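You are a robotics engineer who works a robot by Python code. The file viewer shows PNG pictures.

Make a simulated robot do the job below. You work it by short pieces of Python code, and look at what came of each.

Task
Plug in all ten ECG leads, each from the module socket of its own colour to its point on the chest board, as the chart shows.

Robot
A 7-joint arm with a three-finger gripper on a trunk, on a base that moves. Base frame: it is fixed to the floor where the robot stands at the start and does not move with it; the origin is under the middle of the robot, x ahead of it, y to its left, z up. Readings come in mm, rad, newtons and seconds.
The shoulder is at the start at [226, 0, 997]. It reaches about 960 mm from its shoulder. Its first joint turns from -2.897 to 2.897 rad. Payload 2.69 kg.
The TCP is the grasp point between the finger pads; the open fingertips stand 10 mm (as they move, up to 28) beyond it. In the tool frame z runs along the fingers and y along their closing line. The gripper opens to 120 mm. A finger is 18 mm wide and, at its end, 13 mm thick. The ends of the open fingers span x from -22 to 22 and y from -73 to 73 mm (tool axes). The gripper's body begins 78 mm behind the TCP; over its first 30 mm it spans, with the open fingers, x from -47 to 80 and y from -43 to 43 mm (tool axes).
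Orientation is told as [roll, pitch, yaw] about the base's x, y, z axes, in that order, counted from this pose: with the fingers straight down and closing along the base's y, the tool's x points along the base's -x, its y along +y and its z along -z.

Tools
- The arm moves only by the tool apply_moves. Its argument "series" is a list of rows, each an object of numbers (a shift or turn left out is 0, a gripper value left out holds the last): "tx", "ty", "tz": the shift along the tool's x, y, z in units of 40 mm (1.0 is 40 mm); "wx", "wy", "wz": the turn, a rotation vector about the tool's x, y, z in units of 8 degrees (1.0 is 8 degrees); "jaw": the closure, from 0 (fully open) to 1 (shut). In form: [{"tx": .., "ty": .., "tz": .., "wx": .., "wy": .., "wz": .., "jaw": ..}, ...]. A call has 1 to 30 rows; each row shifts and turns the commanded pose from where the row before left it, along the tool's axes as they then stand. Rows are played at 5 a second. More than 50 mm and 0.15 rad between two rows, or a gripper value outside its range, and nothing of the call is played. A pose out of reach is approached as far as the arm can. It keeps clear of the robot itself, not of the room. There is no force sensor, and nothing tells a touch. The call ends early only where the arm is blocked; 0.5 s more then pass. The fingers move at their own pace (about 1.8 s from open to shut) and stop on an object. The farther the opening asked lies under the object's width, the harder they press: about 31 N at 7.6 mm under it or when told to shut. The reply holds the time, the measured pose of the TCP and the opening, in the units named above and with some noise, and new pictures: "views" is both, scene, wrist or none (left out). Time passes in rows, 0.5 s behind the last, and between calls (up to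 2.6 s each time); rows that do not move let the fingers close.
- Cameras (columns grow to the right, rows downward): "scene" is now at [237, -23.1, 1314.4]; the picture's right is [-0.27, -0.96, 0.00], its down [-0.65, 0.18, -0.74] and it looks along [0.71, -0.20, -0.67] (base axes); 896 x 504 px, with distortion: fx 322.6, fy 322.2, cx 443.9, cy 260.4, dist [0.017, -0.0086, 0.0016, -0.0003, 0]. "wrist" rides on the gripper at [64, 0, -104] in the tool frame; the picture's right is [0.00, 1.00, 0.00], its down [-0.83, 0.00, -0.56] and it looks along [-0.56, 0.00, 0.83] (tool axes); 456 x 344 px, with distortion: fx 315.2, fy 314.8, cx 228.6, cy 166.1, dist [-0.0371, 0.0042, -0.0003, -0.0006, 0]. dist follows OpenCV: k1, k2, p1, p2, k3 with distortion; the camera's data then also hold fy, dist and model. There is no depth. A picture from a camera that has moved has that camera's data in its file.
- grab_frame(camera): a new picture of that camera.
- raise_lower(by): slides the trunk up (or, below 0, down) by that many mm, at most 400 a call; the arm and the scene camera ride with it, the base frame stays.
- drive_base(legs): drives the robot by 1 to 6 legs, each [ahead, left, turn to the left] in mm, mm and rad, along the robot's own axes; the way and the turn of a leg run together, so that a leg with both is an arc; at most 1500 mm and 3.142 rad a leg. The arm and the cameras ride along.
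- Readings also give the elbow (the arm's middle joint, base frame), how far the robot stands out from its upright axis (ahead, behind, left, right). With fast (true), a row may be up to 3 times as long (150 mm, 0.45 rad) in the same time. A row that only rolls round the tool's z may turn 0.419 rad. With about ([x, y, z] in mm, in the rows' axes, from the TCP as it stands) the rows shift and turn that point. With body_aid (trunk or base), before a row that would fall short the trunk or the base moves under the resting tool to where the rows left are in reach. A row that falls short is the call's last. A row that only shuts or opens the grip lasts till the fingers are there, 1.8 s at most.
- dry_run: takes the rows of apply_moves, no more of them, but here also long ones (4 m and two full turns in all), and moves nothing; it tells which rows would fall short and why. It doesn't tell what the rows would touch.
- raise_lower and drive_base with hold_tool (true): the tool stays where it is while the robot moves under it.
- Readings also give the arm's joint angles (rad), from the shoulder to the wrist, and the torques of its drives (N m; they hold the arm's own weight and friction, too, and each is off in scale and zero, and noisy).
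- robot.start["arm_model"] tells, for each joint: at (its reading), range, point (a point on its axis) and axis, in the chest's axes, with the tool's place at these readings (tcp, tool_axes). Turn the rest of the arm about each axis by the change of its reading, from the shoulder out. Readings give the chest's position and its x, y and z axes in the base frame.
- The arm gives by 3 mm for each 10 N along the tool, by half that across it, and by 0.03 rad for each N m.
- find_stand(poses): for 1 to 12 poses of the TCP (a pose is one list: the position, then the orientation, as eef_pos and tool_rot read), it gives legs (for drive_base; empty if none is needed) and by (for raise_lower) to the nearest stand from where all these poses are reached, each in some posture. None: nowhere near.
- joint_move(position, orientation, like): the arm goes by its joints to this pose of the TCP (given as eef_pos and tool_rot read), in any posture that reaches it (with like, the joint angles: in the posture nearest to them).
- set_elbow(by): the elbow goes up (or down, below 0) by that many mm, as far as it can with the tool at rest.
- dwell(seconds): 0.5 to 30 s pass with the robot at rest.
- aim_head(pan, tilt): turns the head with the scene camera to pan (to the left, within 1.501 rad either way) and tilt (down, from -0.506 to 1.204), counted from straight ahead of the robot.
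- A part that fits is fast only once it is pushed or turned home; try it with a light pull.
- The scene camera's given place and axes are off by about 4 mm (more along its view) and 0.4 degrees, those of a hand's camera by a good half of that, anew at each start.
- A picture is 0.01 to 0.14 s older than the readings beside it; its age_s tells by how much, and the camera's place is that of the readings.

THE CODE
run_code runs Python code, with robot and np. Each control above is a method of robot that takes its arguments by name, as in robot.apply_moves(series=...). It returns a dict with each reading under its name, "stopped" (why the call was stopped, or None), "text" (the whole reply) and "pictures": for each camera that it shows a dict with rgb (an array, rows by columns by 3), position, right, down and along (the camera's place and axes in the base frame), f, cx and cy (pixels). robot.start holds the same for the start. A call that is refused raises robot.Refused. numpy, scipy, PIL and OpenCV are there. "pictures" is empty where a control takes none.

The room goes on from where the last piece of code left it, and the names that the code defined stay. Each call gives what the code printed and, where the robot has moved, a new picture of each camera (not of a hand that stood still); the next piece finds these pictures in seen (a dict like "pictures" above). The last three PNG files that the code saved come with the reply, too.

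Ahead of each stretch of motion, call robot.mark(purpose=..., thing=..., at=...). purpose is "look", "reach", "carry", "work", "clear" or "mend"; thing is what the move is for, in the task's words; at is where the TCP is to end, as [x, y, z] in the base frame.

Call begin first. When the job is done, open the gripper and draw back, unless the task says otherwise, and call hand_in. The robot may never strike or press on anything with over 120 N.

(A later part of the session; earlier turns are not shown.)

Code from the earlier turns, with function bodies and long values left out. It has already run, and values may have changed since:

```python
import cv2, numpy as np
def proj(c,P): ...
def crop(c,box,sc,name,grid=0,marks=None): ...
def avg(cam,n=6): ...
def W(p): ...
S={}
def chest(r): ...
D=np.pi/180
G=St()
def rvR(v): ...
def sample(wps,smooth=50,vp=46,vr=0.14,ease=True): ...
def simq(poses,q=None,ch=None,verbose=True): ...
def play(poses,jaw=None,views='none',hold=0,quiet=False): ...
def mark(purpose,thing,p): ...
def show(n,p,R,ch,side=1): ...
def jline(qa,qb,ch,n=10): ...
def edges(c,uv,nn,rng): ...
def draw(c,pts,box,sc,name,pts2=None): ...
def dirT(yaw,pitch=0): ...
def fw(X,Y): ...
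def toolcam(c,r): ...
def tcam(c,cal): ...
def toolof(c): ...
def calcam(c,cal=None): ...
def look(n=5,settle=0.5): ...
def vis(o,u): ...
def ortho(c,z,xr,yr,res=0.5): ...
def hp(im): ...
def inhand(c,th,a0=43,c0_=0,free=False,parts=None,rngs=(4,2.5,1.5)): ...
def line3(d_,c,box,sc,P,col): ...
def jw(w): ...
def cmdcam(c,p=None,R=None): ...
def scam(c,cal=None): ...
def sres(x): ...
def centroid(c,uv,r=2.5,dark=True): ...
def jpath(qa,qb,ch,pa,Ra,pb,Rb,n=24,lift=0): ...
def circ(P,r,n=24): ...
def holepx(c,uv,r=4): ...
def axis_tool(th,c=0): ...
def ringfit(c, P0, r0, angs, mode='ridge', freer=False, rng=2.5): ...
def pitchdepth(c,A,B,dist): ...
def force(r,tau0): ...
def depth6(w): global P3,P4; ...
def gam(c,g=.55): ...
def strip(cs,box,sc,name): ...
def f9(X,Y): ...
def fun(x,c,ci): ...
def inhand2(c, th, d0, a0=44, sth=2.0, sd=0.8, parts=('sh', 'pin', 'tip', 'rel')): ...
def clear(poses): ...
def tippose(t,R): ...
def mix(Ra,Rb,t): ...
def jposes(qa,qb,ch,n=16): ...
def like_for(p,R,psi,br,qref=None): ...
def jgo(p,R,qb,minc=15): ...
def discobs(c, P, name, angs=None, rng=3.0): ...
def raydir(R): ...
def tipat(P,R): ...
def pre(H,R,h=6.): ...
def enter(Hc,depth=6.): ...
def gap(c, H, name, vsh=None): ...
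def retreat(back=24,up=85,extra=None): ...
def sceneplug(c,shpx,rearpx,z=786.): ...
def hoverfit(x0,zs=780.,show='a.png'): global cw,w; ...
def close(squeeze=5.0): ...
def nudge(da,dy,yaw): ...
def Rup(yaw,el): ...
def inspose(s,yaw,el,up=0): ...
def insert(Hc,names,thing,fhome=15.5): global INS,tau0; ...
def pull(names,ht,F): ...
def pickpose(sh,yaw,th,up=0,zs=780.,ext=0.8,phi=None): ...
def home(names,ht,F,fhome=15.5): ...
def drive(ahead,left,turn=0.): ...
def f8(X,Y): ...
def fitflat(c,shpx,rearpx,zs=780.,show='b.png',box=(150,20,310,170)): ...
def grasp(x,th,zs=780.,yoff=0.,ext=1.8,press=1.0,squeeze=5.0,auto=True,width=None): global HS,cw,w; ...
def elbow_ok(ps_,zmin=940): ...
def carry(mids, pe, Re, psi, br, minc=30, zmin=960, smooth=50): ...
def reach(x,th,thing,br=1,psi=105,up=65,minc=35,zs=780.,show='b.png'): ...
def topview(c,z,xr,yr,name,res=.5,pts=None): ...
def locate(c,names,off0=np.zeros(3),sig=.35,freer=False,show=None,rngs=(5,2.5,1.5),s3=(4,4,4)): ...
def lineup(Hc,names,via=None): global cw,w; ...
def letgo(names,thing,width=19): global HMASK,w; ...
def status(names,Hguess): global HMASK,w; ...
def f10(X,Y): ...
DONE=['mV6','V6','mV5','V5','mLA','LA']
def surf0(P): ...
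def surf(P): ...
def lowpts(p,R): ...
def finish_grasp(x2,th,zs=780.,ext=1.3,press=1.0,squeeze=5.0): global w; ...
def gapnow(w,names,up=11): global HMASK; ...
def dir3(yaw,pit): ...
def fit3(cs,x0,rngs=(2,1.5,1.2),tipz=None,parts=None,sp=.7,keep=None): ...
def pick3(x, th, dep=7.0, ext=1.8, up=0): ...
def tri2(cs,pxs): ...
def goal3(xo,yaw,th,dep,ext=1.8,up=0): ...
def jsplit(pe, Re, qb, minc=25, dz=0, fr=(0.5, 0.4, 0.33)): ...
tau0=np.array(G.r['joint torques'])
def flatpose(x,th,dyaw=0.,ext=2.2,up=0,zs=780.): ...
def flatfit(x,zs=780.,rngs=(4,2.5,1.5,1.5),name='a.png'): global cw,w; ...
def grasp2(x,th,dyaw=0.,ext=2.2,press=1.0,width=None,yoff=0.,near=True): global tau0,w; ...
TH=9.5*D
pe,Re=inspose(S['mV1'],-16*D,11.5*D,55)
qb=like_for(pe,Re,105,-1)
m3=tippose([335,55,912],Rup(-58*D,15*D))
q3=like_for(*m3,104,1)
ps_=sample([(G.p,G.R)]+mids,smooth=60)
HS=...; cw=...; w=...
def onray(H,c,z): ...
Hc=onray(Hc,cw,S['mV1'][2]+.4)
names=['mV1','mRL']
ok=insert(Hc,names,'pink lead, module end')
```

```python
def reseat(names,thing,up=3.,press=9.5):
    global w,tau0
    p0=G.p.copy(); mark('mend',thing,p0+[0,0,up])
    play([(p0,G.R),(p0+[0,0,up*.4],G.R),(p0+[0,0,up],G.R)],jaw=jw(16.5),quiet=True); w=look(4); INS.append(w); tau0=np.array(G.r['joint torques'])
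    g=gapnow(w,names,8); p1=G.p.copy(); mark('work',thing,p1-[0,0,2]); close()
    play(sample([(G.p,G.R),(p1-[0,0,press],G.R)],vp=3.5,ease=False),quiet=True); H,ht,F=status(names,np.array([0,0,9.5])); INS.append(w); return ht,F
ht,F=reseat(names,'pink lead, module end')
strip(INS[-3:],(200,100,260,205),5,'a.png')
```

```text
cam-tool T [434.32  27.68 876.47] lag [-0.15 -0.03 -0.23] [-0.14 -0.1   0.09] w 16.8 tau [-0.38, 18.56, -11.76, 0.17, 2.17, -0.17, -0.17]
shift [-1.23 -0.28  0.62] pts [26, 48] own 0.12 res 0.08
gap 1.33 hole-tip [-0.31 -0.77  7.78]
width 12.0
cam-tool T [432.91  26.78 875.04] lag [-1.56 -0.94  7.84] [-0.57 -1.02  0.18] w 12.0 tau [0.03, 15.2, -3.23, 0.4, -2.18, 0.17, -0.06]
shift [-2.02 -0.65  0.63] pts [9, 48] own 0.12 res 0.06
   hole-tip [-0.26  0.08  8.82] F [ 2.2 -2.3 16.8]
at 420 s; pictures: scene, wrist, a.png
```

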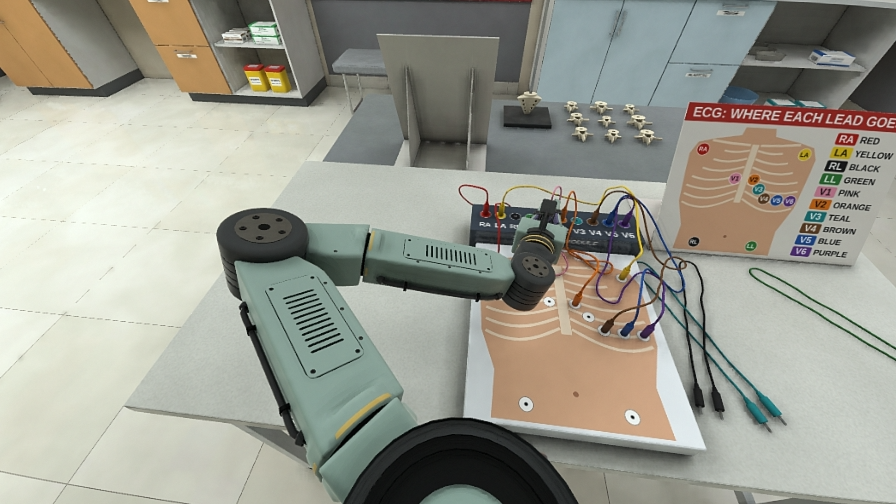

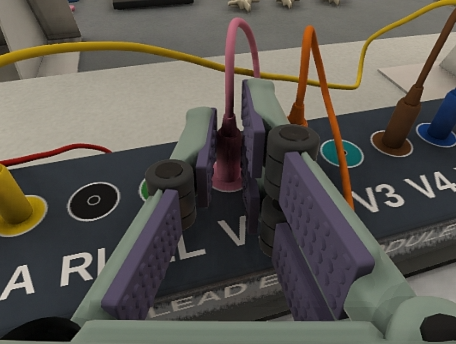

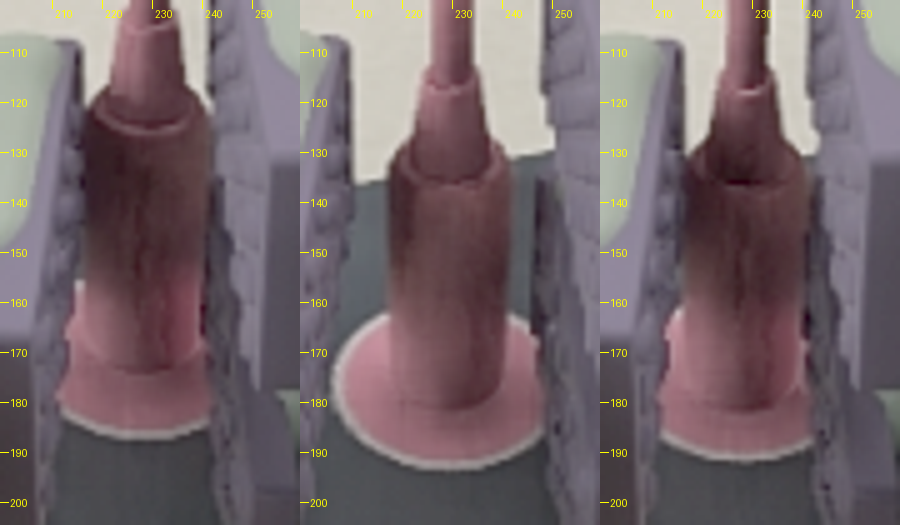

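```python
ok=pull(names,ht,F); print(ok)
if ok:
    mark('clear','pink lead, module end',G.p-45*G.R[:,2]+[0,0,70]); play([(G.p,G.R)],jaw=jw(17.5),quiet=True); w=look(4); INS.append(w); gapnow(w,names,9); DONE.append('mV1')
strip(INS[-3:],(200,100,260,205),5,'a.png')
```

```text
cam-tool T [434.18  26.61 876.02] lag [-0.29 -1.1   0.32] [-0.39  0.07 -0.06] w 12.0 tau [-1.74, 19.58, -12.43, -0.53, 2.43, -0.79, 0.0]
shift [-1.55 -0.75  1.25] pts [9, 48] own 0.05 res 0.05
   hole-tip [-0.3   0.15  8.9 ] F [ 0.3 -2.4 -1.9]
pull -1.9 gave -0.08
True
cam-tool T [435.    27.99 876.03] lag [0.53 0.28 0.33] [-0.39  0.13 -0.05] w 17.8 tau [0.06, 19.12, -12.27, 0.57, 2.17, -0.24, -0.19]
shift [-0.46 -0.49 -0.12] pts [27, 48] own 0.2 res 0.07
gap 0.24 hole-tip [-0.   -1.13  7.54]
at 422 s; pictures: scene, wrist, a.png
```

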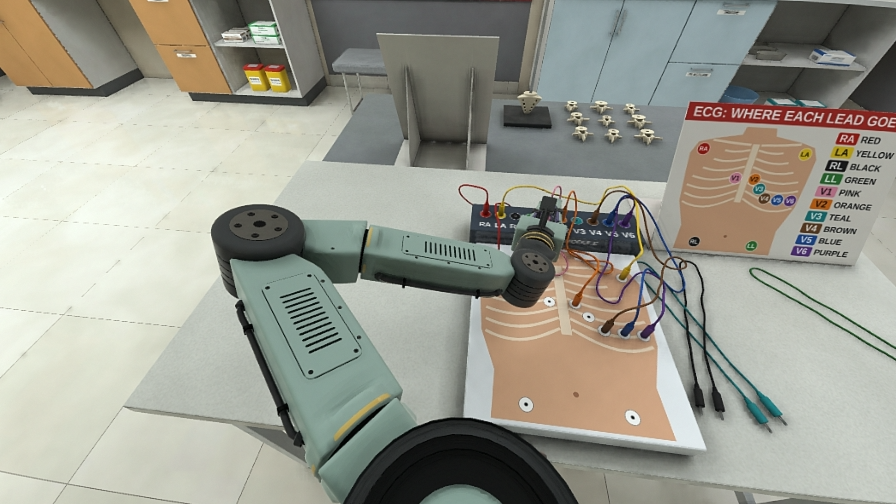

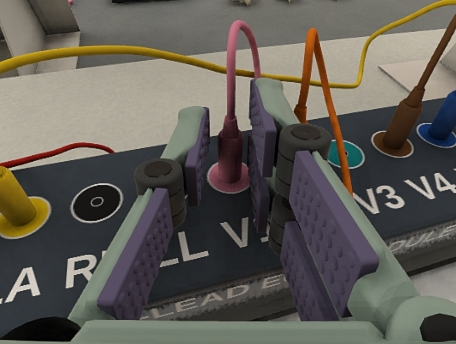

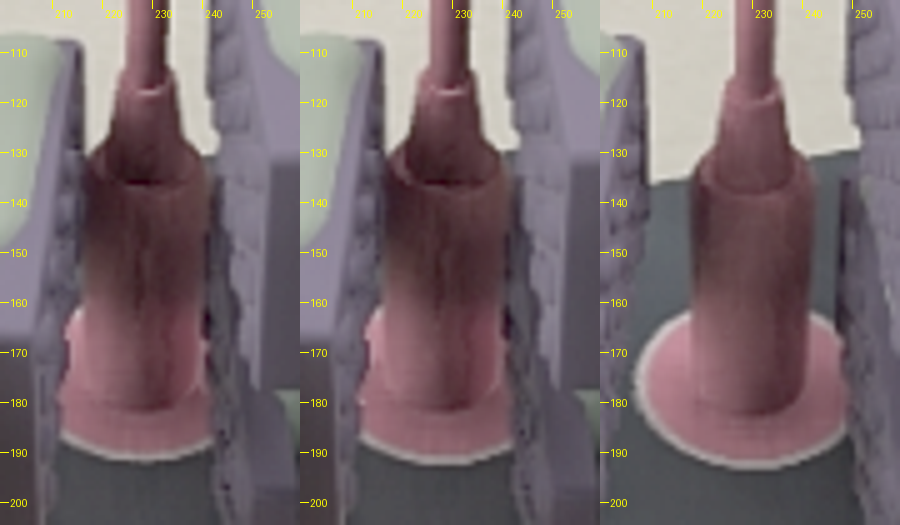

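```python
retreat(back=22,up=85); ch=chest(G.r)
pl,Rl=tippose([400,265,905],Rup(5*D,52*D)); qb=like_for(pl,Rl,100,-1); jline(np.array(G.r['joint angles']),qb,ch,6)
mark('reach','pink lead, board end',W([365,275,810])); ok=jgo(pl,Rl,qb,25)
if ok: w=look(4); cw=cmdcam(w); c32=scam(avg('scene',5)); crop(c32,(340,180,640,350),4.5,'a.png',grid=20)
```

```text
0.0 [421.  29. 964.] [ 0.94 -0.27 -0.2 ] [ 0.2  -0.05  0.98] wrist [ 174.  101. 1017.]
0.17 [444.  82. 951.] [ 0.94 -0.14 -0.31] [ 0.3  -0.08  0.95] wrist [ 196.  119. 1033.]
0.33 [456. 132. 940.] [ 0.91 -0.03 -0.42] [ 0.42 -0.08  0.9 ] wrist [ 217.  141. 1052.]
0.5 [458. 177. 932.] [ 0.85  0.04 -0.53] [ 0.53 -0.06  0.85] wrist [ 234.  166. 1071.]
0.67 [452. 215. 927.] [ 0.77  0.08 -0.63] [ 0.63 -0.02  0.78] wrist [ 249.  193. 1092.]
0.83 [441. 245. 926.] [ 0.69  0.09 -0.72] [0.72 0.03 0.7 ] wrist [ 259.  222. 1114.]
1.0 [427. 267. 930.] [ 0.61  0.05 -0.79] [0.78 0.08 0.62] wrist [ 266.  253. 1138.]
joint line too low 15.6
at 424 s; pictures: scene, wrist
```

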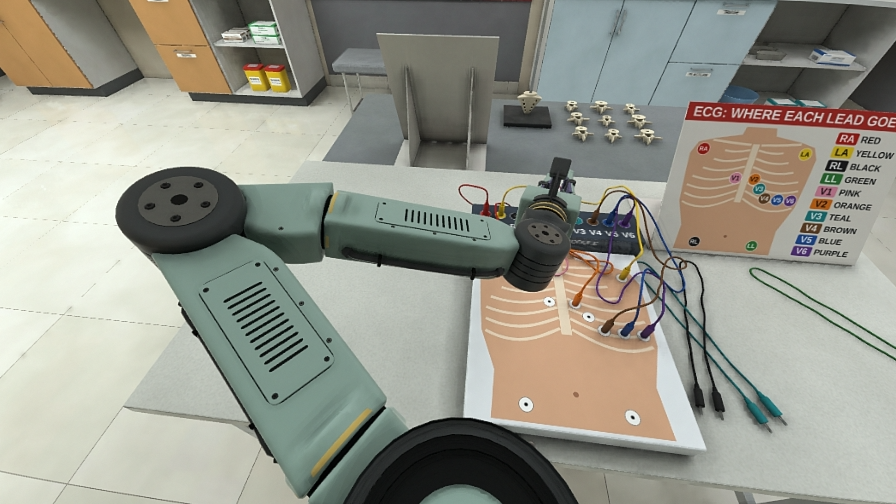

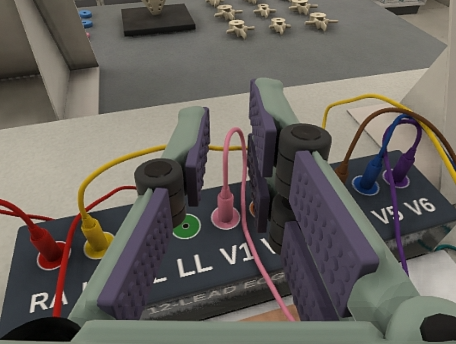

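```python
pl,Rl=tippose([395,265,950],Rup(5*D,52*D)); qb=like_for(pl,Rl,100,-1); ok=jgo(pl,Rl,qb,25)
if ok: w=look(4); cw=cmdcam(w); c32=scam(avg('scene',5)); crop(c32,(340,180,640,350),4.5,'a.png',grid=20)
```

```text
t 426.1 T [405.6 266.4 997.4] err [0.7  0.55 0.38] [0.21 0.15 0.21] w 17.8 q [-1.346, 1.885, 1.22, 2.077, -1.491, -1.304, 2.183] stopped None
cam-tool T [404.91 266.85 997.84] lag [0.05 0.96 0.82] [-0.07  0.05  0.22] w 17.8 tau [-0.43, 18.4, -11.86, -2.73, 1.31, 0.44, -0.15]
at 427 s; pictures: scene, wrist, a.png
```

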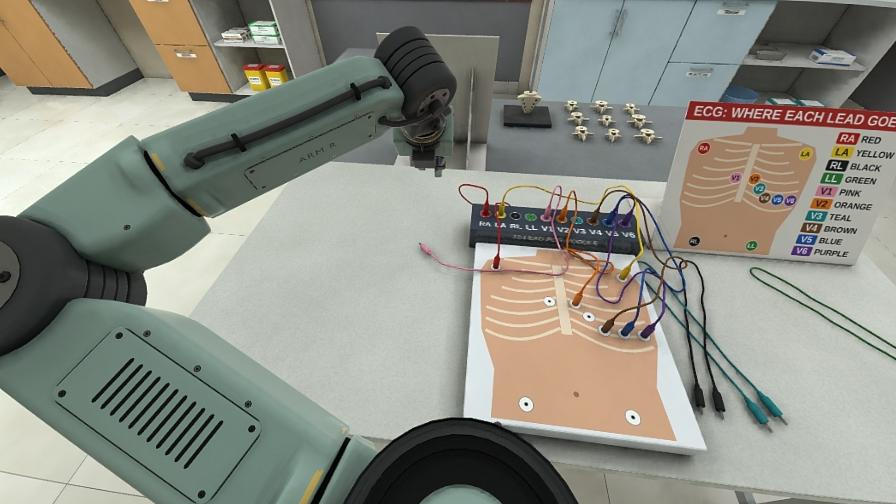

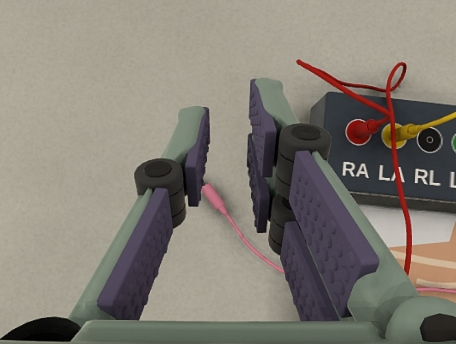

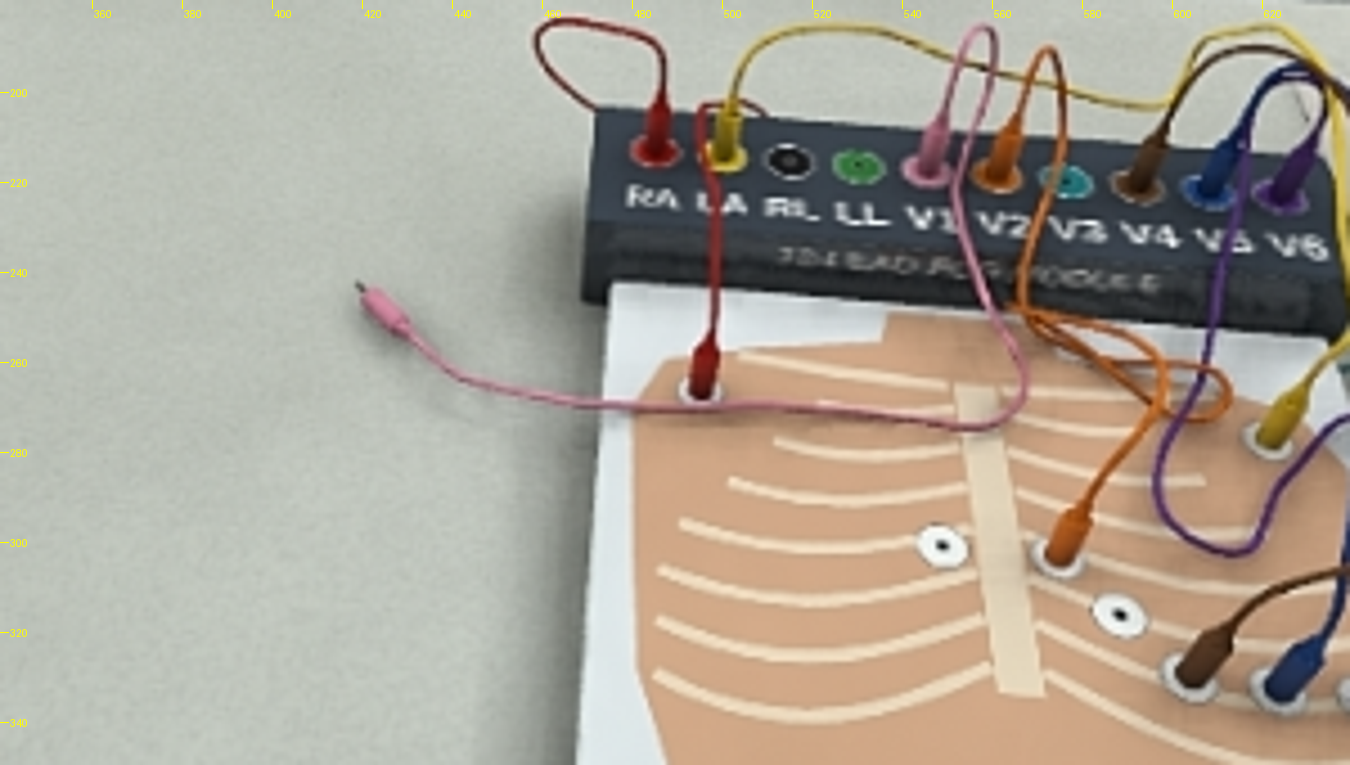

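```python
xp=fitflat(cw,(205.5,187.5),(219,206),show='b.png',box=(180,160,260,240))
x3=fit3([cw,c32],[xp[0],xp[1],786,xp[2],0.],rngs=(2,1.5,1.2))
TH=10.5*D; PHI=3.5*D; pp,Rp=flatpose(xp,TH,up=60); ch=chest(G.r); show('hover',pp,Rp,ch)
for up in (60,110):
    ph=pp+[0,0,up-60]; qb=like_for(ph,Rp,100,1); print(qb); jline(np.array(G.r['joint angles']),qb,ch,8)
```

```text
plug [390.36 284.72] yaw 40.0 res 0.65
shoulder [390.75 284.78 786.2 ] yaw 40.1 pitch 8.2 res 0.52 tip z 782.5
hover       psi 100 [-1.12  1.84  1.48  1.91  1.47  1.61  1.64] m 0.32 ez 1095 | psi 100 [-1.12  1.84  1.48  1.91 -1.67 -1.61 -1.5 ] m 0.32 ez 1095 |
[-1.116  1.842  1.483  1.908  1.473  1.611  1.644]
0.0 [421. 267. 975.] [ 0.61  0.06 -0.79] [0.79 0.08 0.61] wrist [ 260.  252. 1183.]
0.12 [ 508.  236. 1058.] [ 0.9  -0.05 -0.44] [ 0.44 -0.01  0.9 ] wrist [ 272.  250. 1174.]
0.25 [ 535.  176. 1140.] [ 0.96 -0.27 -0.1 ] [ 0.06 -0.15  0.99] wrist [ 283.  248. 1165.]
0.38 [ 511.   96. 1179.] [ 0.82 -0.56  0.09] [-0.28 -0.27  0.92] wrist [ 294.  245. 1155.]
0.5 [ 457.   27. 1151.] [ 0.58 -0.82  0.02] [-0.53 -0.36  0.77] wrist [ 305.  242. 1145.]
0.62 [ 404.    1. 1064.] [ 0.34 -0.9  -0.27] [-0.69 -0.43  0.58] wrist [ 316.  239. 1135.]
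0.75 [373.  40. 954.] [ 0.18 -0.74 -0.65] [-0.78 -0.51  0.37] wrist [ 326.  235. 1124.]
0.88 [366. 139. 868.] [ 0.12 -0.35 -0.93] [-0.8  -0.58  0.12] wrist [ 336.  231. 1113.]
1.0 [372. 270. 843.] [ 0.1   0.16 -0.98] [-0.76 -0.62 -0.18] wrist [ 346.  227. 1102.]
[-1.115  1.9    1.403  1.858  1.396  1.674  1.679]
0.0 [421. 267. 975.] [ 0.61  0.06 -0.79] [0.79 0.08 0.61] wrist [ 260.  252. 1183.]
0.12 [ 508.  234. 1066.] [ 0.9  -0.06 -0.43] [ 0.43 -0.01  0.9 ] wrist [ 271.  250. 1180.]
0.25 [ 534.  172. 1156.] [ 0.96 -0.29 -0.08] [ 0.04 -0.14  0.99] wrist [ 282.  247. 1176.]
0.38 [ 506.   92. 1202.] [ 0.81 -0.58  0.11] [-0.31 -0.26  0.91] wrist [ 293.  244. 1173.]
0.5 [ 451.   23. 1179.] [ 0.56 -0.83  0.04] [-0.57 -0.35  0.75] wrist [ 304.  241. 1169.]
0.62 [ 400.   -2. 1096.] [ 0.32 -0.91 -0.26] [-0.72 -0.41  0.55] wrist [ 315.  238. 1165.]
0.75 [371.  38. 991.] [ 0.18 -0.74 -0.64] [-0.8  -0.49  0.34] wrist [ 325.  234. 1161.]
0.88 [368. 139. 912.] [ 0.12 -0.35 -0.93] [-0.82 -0.57  0.1 ] wrist [ 335.  231. 1156.]
1.0 [372. 270. 893.] [ 0.1   0.16 -0.98] [-0.76 -0.62 -0.18] wrist [ 346.  227. 1152.]
at 427 s; pictures: b.png
```

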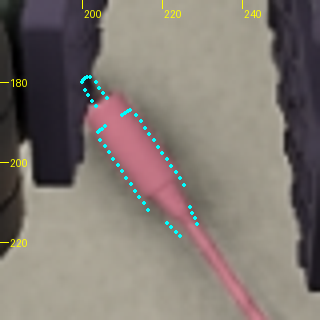

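```python
xp=np.array([394,287.7,40*D]); pp,Rp=flatpose(xp,TH,up=50); ph=pp+[0,0,85]; qb=like_for(ph,Rp,100,1); ok=jgo(ph,Rp,qb,30)
if ok:
    play(sample([(G.p,G.R),(pp,Rp)],vp=36),jaw=jw(19),quiet=True); x=hoverfit(xp,show='b.png'); wh=cw; c33=scam(avg('scene',5))
    x3=fit3([cw,c33],[x[0],x[1],786,x[2],0.],rngs=(2,1.5,1.2)); x4=fit3([cw],[x[0],x[1],786,x[2],0.],rngs=(2,1.5,1.2))
```

```text
t 431.6 T [372.2 268.2 947.7] err [-0.63  0.29  1.78] [ 0.11 -0.14  0.01] w 17.8 q [-1.11, 1.927, 1.37, 1.817, 1.368, 1.705, 1.707] stopped None
cam-tool T [373.57 268.84 861.61] lag [0.72 0.89 0.69] [ 0.08 -0.06  0.4 ] w 18.8 tau [-0.05, 22.14, -12.06, -1.95, 0.45, 0.05, -0.11]
plug [391.33 287.52] yaw 41.8 res 0.31 moved [-2.67 -0.18  0.03]
shoulder [392.08 288.27 784.6 ] yaw 42.1 pitch 2.9 res 0.28 tip z 782.0
shoulder [395.13 291.24 778.67] yaw 42.0 pitch 0.8 res 0.15 tip z 776.5
at 434 s; pictures: scene, wrist, b.png
```

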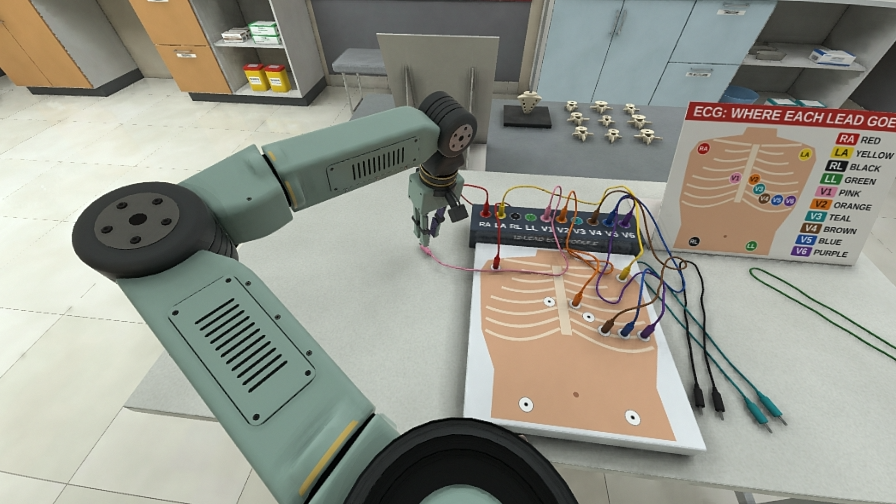

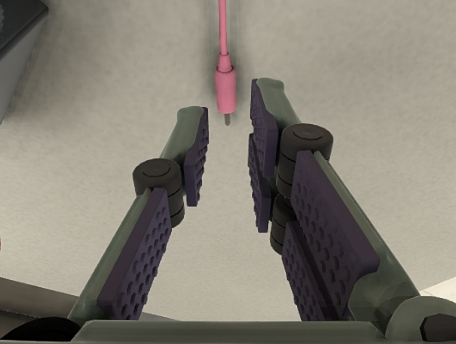

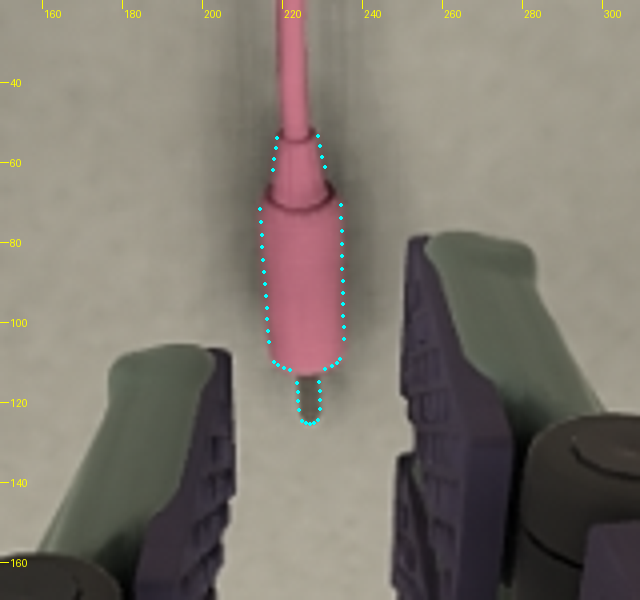

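```python
ok=grasp2(x,TH,ext=2.8); print(ok)
if ok:
    HS=inhand2(calcam(avg('wrist',4)),TH,6.1,a0=46,sd=.3,sth=.7); ch=chest(G.r)
    for yaw in (-75,-85): show('V1 %d'%yaw,*inspose(S['V1'],yaw*D,13.8*D,55),ch); show('  down',*inspose(S['V1'],yaw*D,13.8*D,-14),ch)
```

```text
cam-tool T [372.06 267.8  816.65] lag [ 1.68  1.1  -0.27] [0.04 0.07 0.16] w 18.8 tau [0.04, 22.6, -12.4, -1.02, 0.47, 0.06, -0.02]
fit [391.28 287.36] yaw 41.7 moved [-0.06 -0.16 -0.  ] res 0.31
cam-tool T [371.5  267.31 810.9 ] lag [1.24 0.7  0.98] [0.   0.18 0.27] w 18.8 tau [0.32, 21.5, -11.5, -1.22, 0.54, -0.09, -0.13]
a 47.13 (corner 43.26) y -0.23 yaw -0.04 pitch,n  res 0.38 sh [-25.401  -0.23   30.686]
F [-1.  -0.3  2.8]
width 12.1
True
a 47.64 (corner 43.01) y -0.09 yaw -0.26 th 12.2 d 6.88 res 0.14 tip [-39.412  -0.157  34.031]
V1 -75      psi 105 [-1.51  1.79  1.73  2.43 -0.04  0.4   1.69] m 0.14 ez 1069 | psi 115 [-1.48  1.95  1.8   2.43  2.68 -0.44 -1.06] m 0.14 ez 1122 |
  down      psi 105 [-1.46  1.7   1.93  2.39 -0.04  0.36  1.89] m 0.18 ez 1031 | psi 115 [-1.39  1.85  2.01  2.39  2.65 -0.41 -0.83] m 0.18 ez 1082 |
V1 -85      psi 105 [-1.43  1.78  1.74  2.29 -0.    0.62  1.69] m 0.27 ez 1066 | psi 85 [-1.46  1.47  1.59  2.29 -2.6  -0.7  -1.96] m 0.26 ez 958 |
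  down      psi 105 [-1.38  1.69  1.91  2.26  0.05  0.58  1.82] m 0.31 ez 1029 | psi 85 [-1.46  1.39  1.76  2.26 -2.53 -0.69 -1.83] m 0.31 ez 925 |
at 437 s; pictures: scene, wrist, a.png
```

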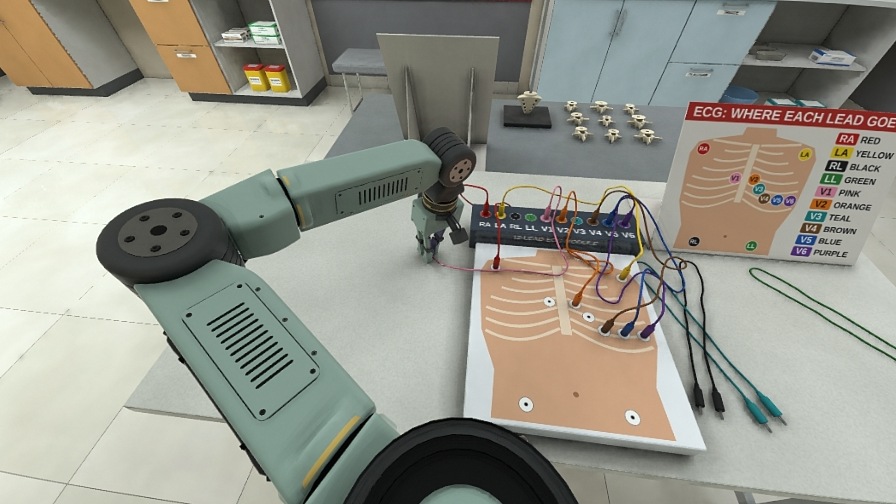

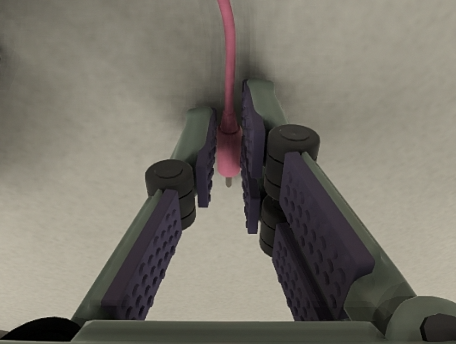

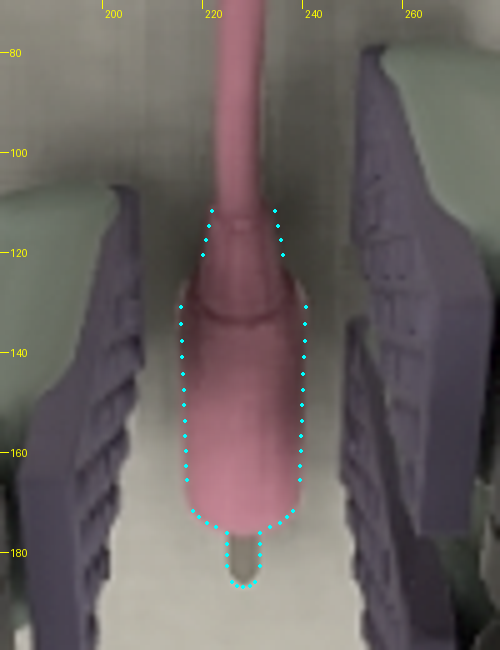

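```python
Rp=G.R.copy(); pe,Re=inspose(S['V1'],-82*D,14.3*D,58); Rm=Rup(-80*D,32*D)
mids=[(G.p+[0,0,50],Rp),tippose([330,215,915],mix(Rp,Rm,.5)),tippose([310,80,975],mix(Rp,Rm,.9)),tippose([325,30,965],Rm)]
ps_=sample([(G.p,G.R)]+mids,smooth=50); q=simq(ps_); jline(q,like_for(pe,Re,105,1),ch,4)
mark('carry','pink lead, board end',inspose(S['V1'],-82*D,14.3*D,0)[0])
ok=carry(mids,pe,Re,105,1,minc=15,zmin=935); print(ok)
if ok:
    names=['V1']; w=look(); HS=inhand2(w,11.8*D,6.7,a0=47,sd=.3,sth=.7); cw=cmdcam(w); Hc,_=locate(cw,names,np.zeros(3),show='b.png',s3=(4,4,.5)); c34=scam(avg('scene',4)); crop(c34,(440,180,680,350),5,'a.png',grid=20)
```

```text
ok 14 q [-1.2    1.697  1.25   2.054  0.775  0.909  0.615] psi 87 min margin 0.34 min elbow z 1053
0.0 [ 328.   14. 1002.] [ 0.15 -0.84 -0.53] [ 0.1  -0.52  0.85] wrist [ 289.  234. 1141.]
0.25 [297.   9. 975.] [ 0.07 -0.88 -0.47] [ 0.04 -0.47  0.88] wrist [ 279.  241. 1099.]
0.5 [275.   8. 954.] [ 0.04 -0.92 -0.39] [ 0.02 -0.39  0.92] wrist [ 264.  250. 1057.]
0.75 [260.  12. 935.] [ 0.06 -0.95 -0.31] [ 0.02 -0.31  0.95] wrist [ 243.  262. 1016.]
1.0 [252.  22. 914.] [ 0.13 -0.96 -0.25] [ 0.04 -0.24  0.97] wrist [217. 275. 979.]
ok 14 q [-1.2    1.697  1.25   2.054  0.775  0.909  0.615] psi 87 min margin 0.34 min elbow z 1053
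clear 76.3 26.5 qb [-1.454  1.79   1.724  2.334 -0.002  0.553  1.659]
t 440.4 T [ 322.8   38.  1016.3] err [-0.83  0.12 -0.16] [-0.05  0.04  0.15] w 12.1 q [-1.185, 1.641, 1.22, 2.059, 0.841, 0.944, 0.565] tau [0.34, 18.81, -12.47, -1.32, -0.78, -0.81, -0.08] elbow [  55.  489. 1037.]
t 442.3 T [246.7  49.1 920.5] err [-2.   0.3 -0.6] [ 0.02 -0.04  0.11] w 12.1 q [-1.457, 1.796, 1.726, 2.339, -0.016, 0.552, 1.674] stopped None
True
cam-tool T [249.61  48.95 920.37] lag [ 0.94  0.11 -0.73] [-0.08  0.25  0.11] w 12.1 tau [-0.15, 15.78, -10.87, -0.61, -1.15, 0.18, -0.15]
a 47.55 (corner 43.10) y -0.25 yaw -0.60 th 11.6 d 6.67 res 0.10 tip [-39.334  -0.391  33.621]
shift [-0.72 -0.15  0.2 ] pts [48] own 0.0 res 0.07
at 443 s; pictures: scene, wrist, b.png, a.png
```

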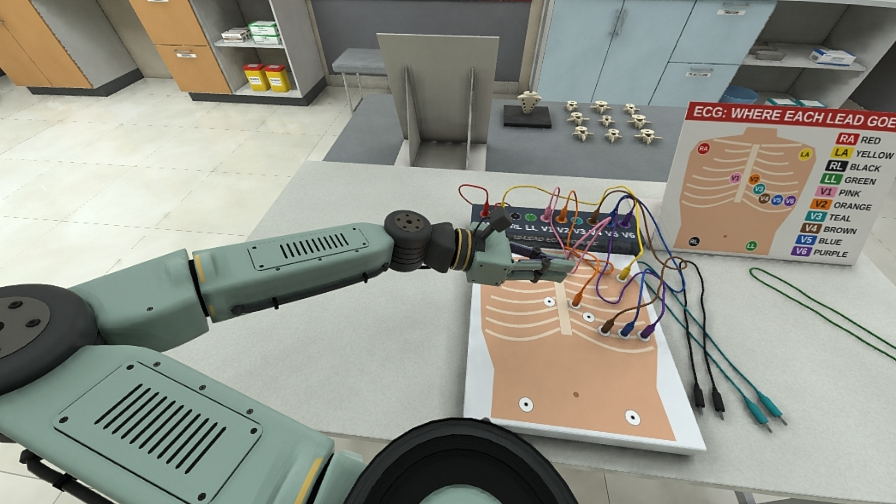

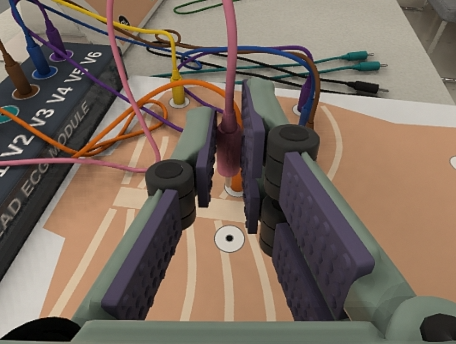

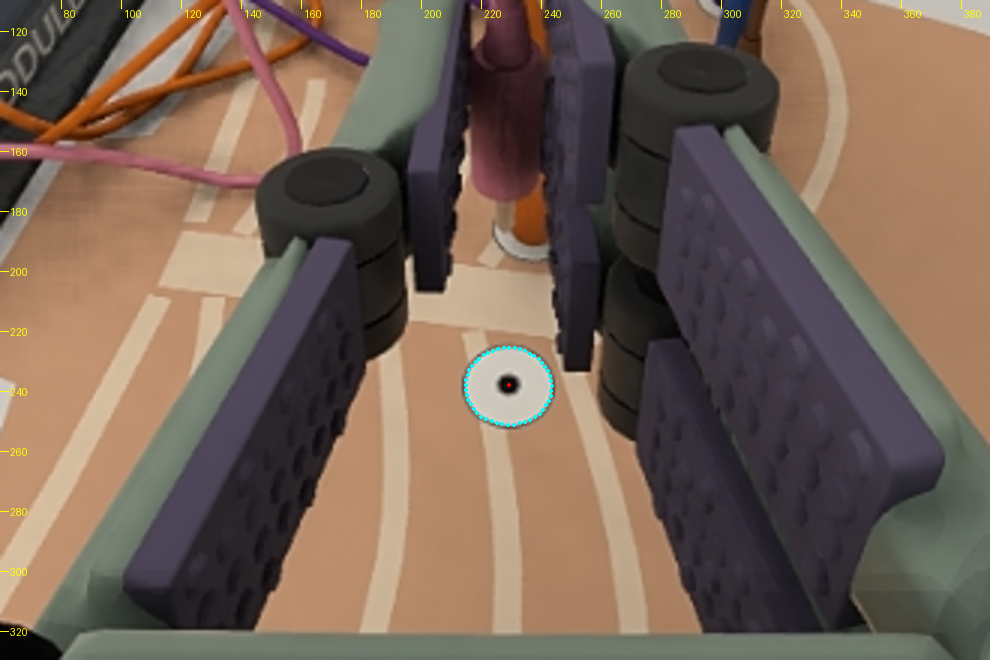

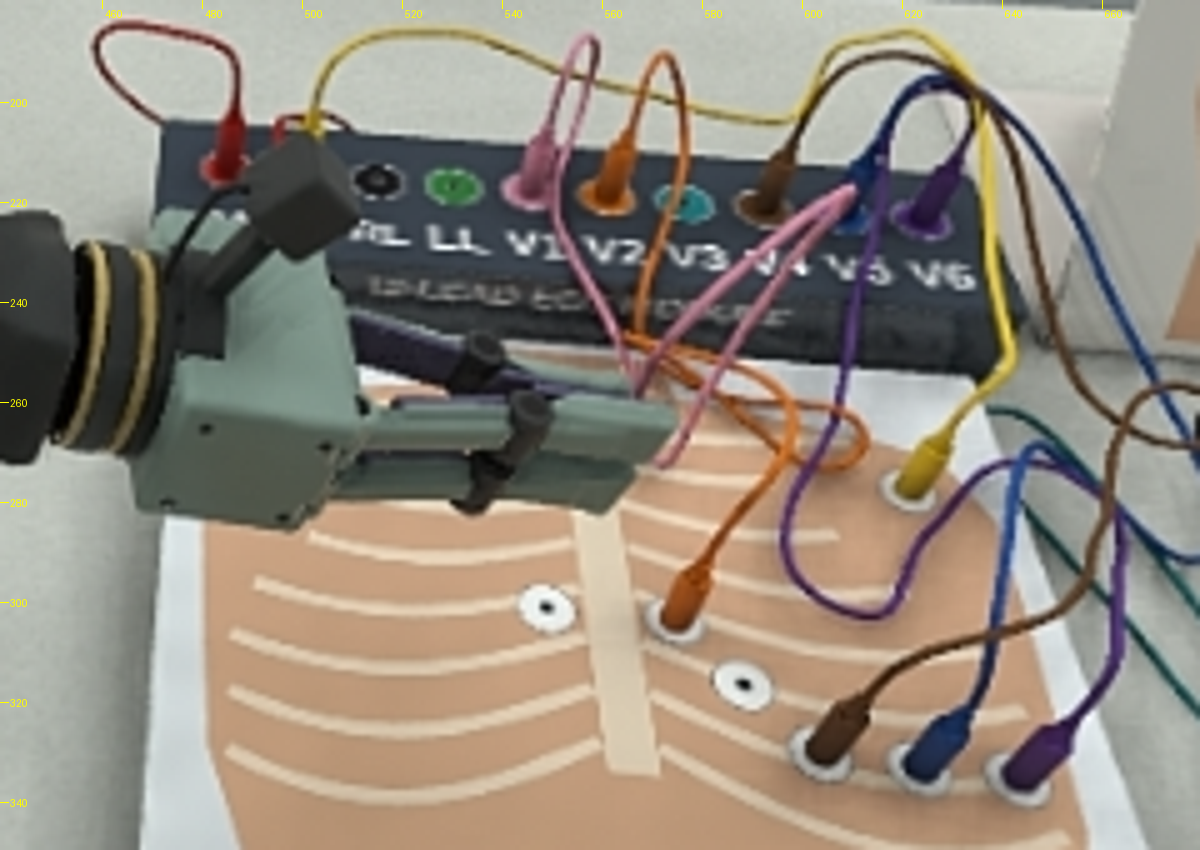

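```python
Hc=lineup(Hc,names)
crop(gam(w,.8),(205,165,250,210),16,'a.png',grid=5,marks=proj(cw,[Hc,G.p+G.R@HS['tip']]))
```

```text
cam-tool T [247.29  55.05 868.49] lag [ 0.31  1.14 -0.63] [-0.03  0.26  0.05] w 12.1 tau [-0.33, 15.96, -10.75, 1.27, -1.18, 0.26, -0.2]
shift [-0.65  0.21  0.18] pts [13] own 0.0 res 0.03
hole-tip [ 0.86 -5.27 -6.02]
at 445 s; pictures: scene, wrist, b.png, a.png
```

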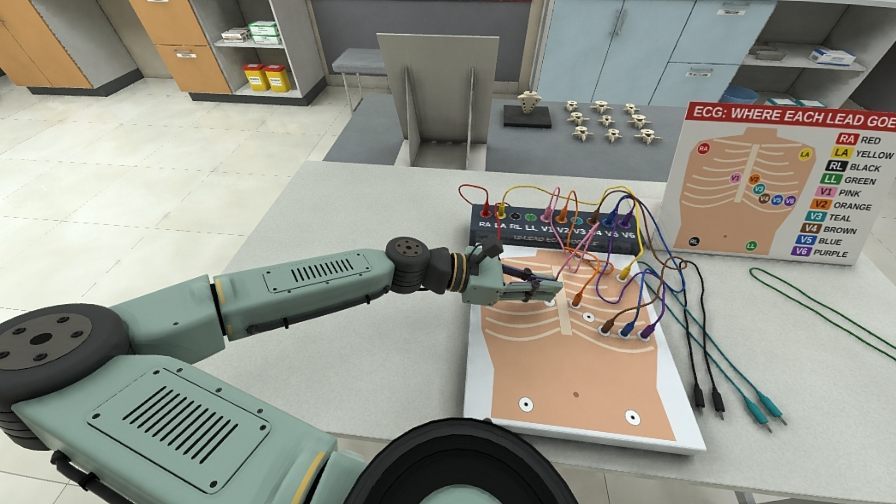

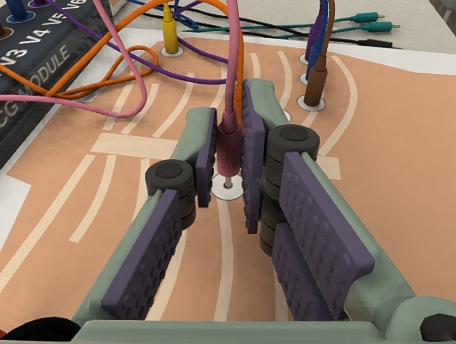

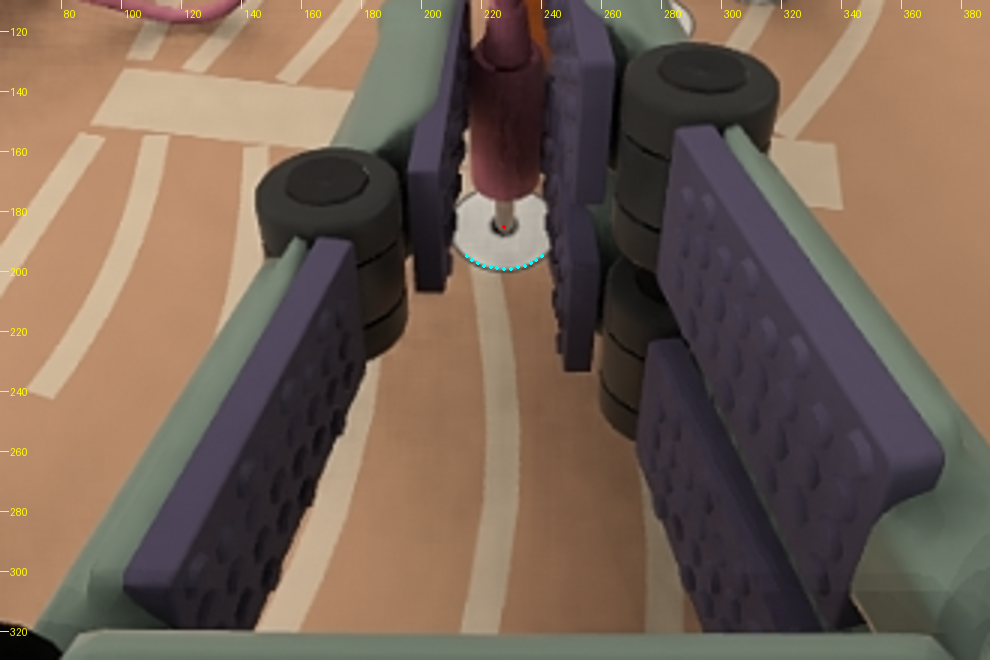

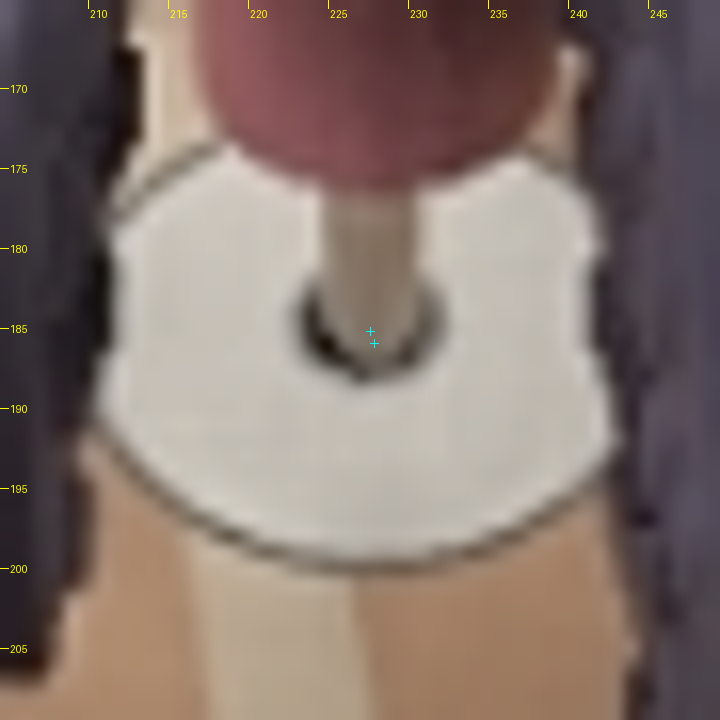

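```python
ok=insert(Hc,names,'pink lead, board end'); print(ok)
if ok: letgo(names,'pink lead, board end',width=18); DONE.append('V1')
strip(INS,(200,100,260,205),5,'a.png')
c35=scam(avg('scene',8)); crop(c35,(600,230,896,450),5,'b.png',grid=20)
```

```text
cam-tool T [246.53  48.04 857.3 ] lag [-1.34 -0.41  1.2 ] [-0.17  0.19  0.06] w 12.1 tau [-0.32, 17.32, -10.25, 0.96, -0.76, 0.17, -0.12]
shift [-2.12 -0.67  0.37] pts [11] own 0.01 res 0.03
   hole-tip [-0.02 -0.14  5.94] F [ 0.1 -0.6  2.4]
lean [-0.   2.7]
cam-tool T [246.8   50.51 847.09] lag [-1.05  0.65  4.61] [-0.81  0.02 -0.05] w 12.1 tau [-0.98, 19.25, -3.43, -0.63, 1.89, -0.54, -0.14]
shift [-1.89  1.12 -0.39] pts [9] own 0.01 res 0.04
   hole-tip [-0.17 -0.31 15.12] F [ 2.3 -2.9 21. ]
cam-tool T [248.24  49.67 847.99] lag [ 0.39 -0.19 -1.4 ] [ 0.22  0.47 -0.16] w 12.1 tau [-0.67, 16.05, -13.47, 0.31, -1.98, 0.03, 0.05]
shift [-0.89  1.14  0.39] pts [8] own 0.0 res 0.01
   hole-tip [-0.2  -0.26 15.44] F [-2.3 -0.8 -6.5]
pull -6.5 gave -0.32
True
cam-tool T [248.34  50.13 849.32] lag [ 0.49  0.27 -0.06] [-0.35  0.49 -0.2 ] w 17.8 tau [-0.34, 16.24, -10.37, 1.04, -1.1, 0.25, -0.05]
shift [-1.55  0.18 -0.52] pts [33] own 0.01 res 0.11
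gap 0.4
at 450 s; pictures: scene, wrist, a.png, b.png
```

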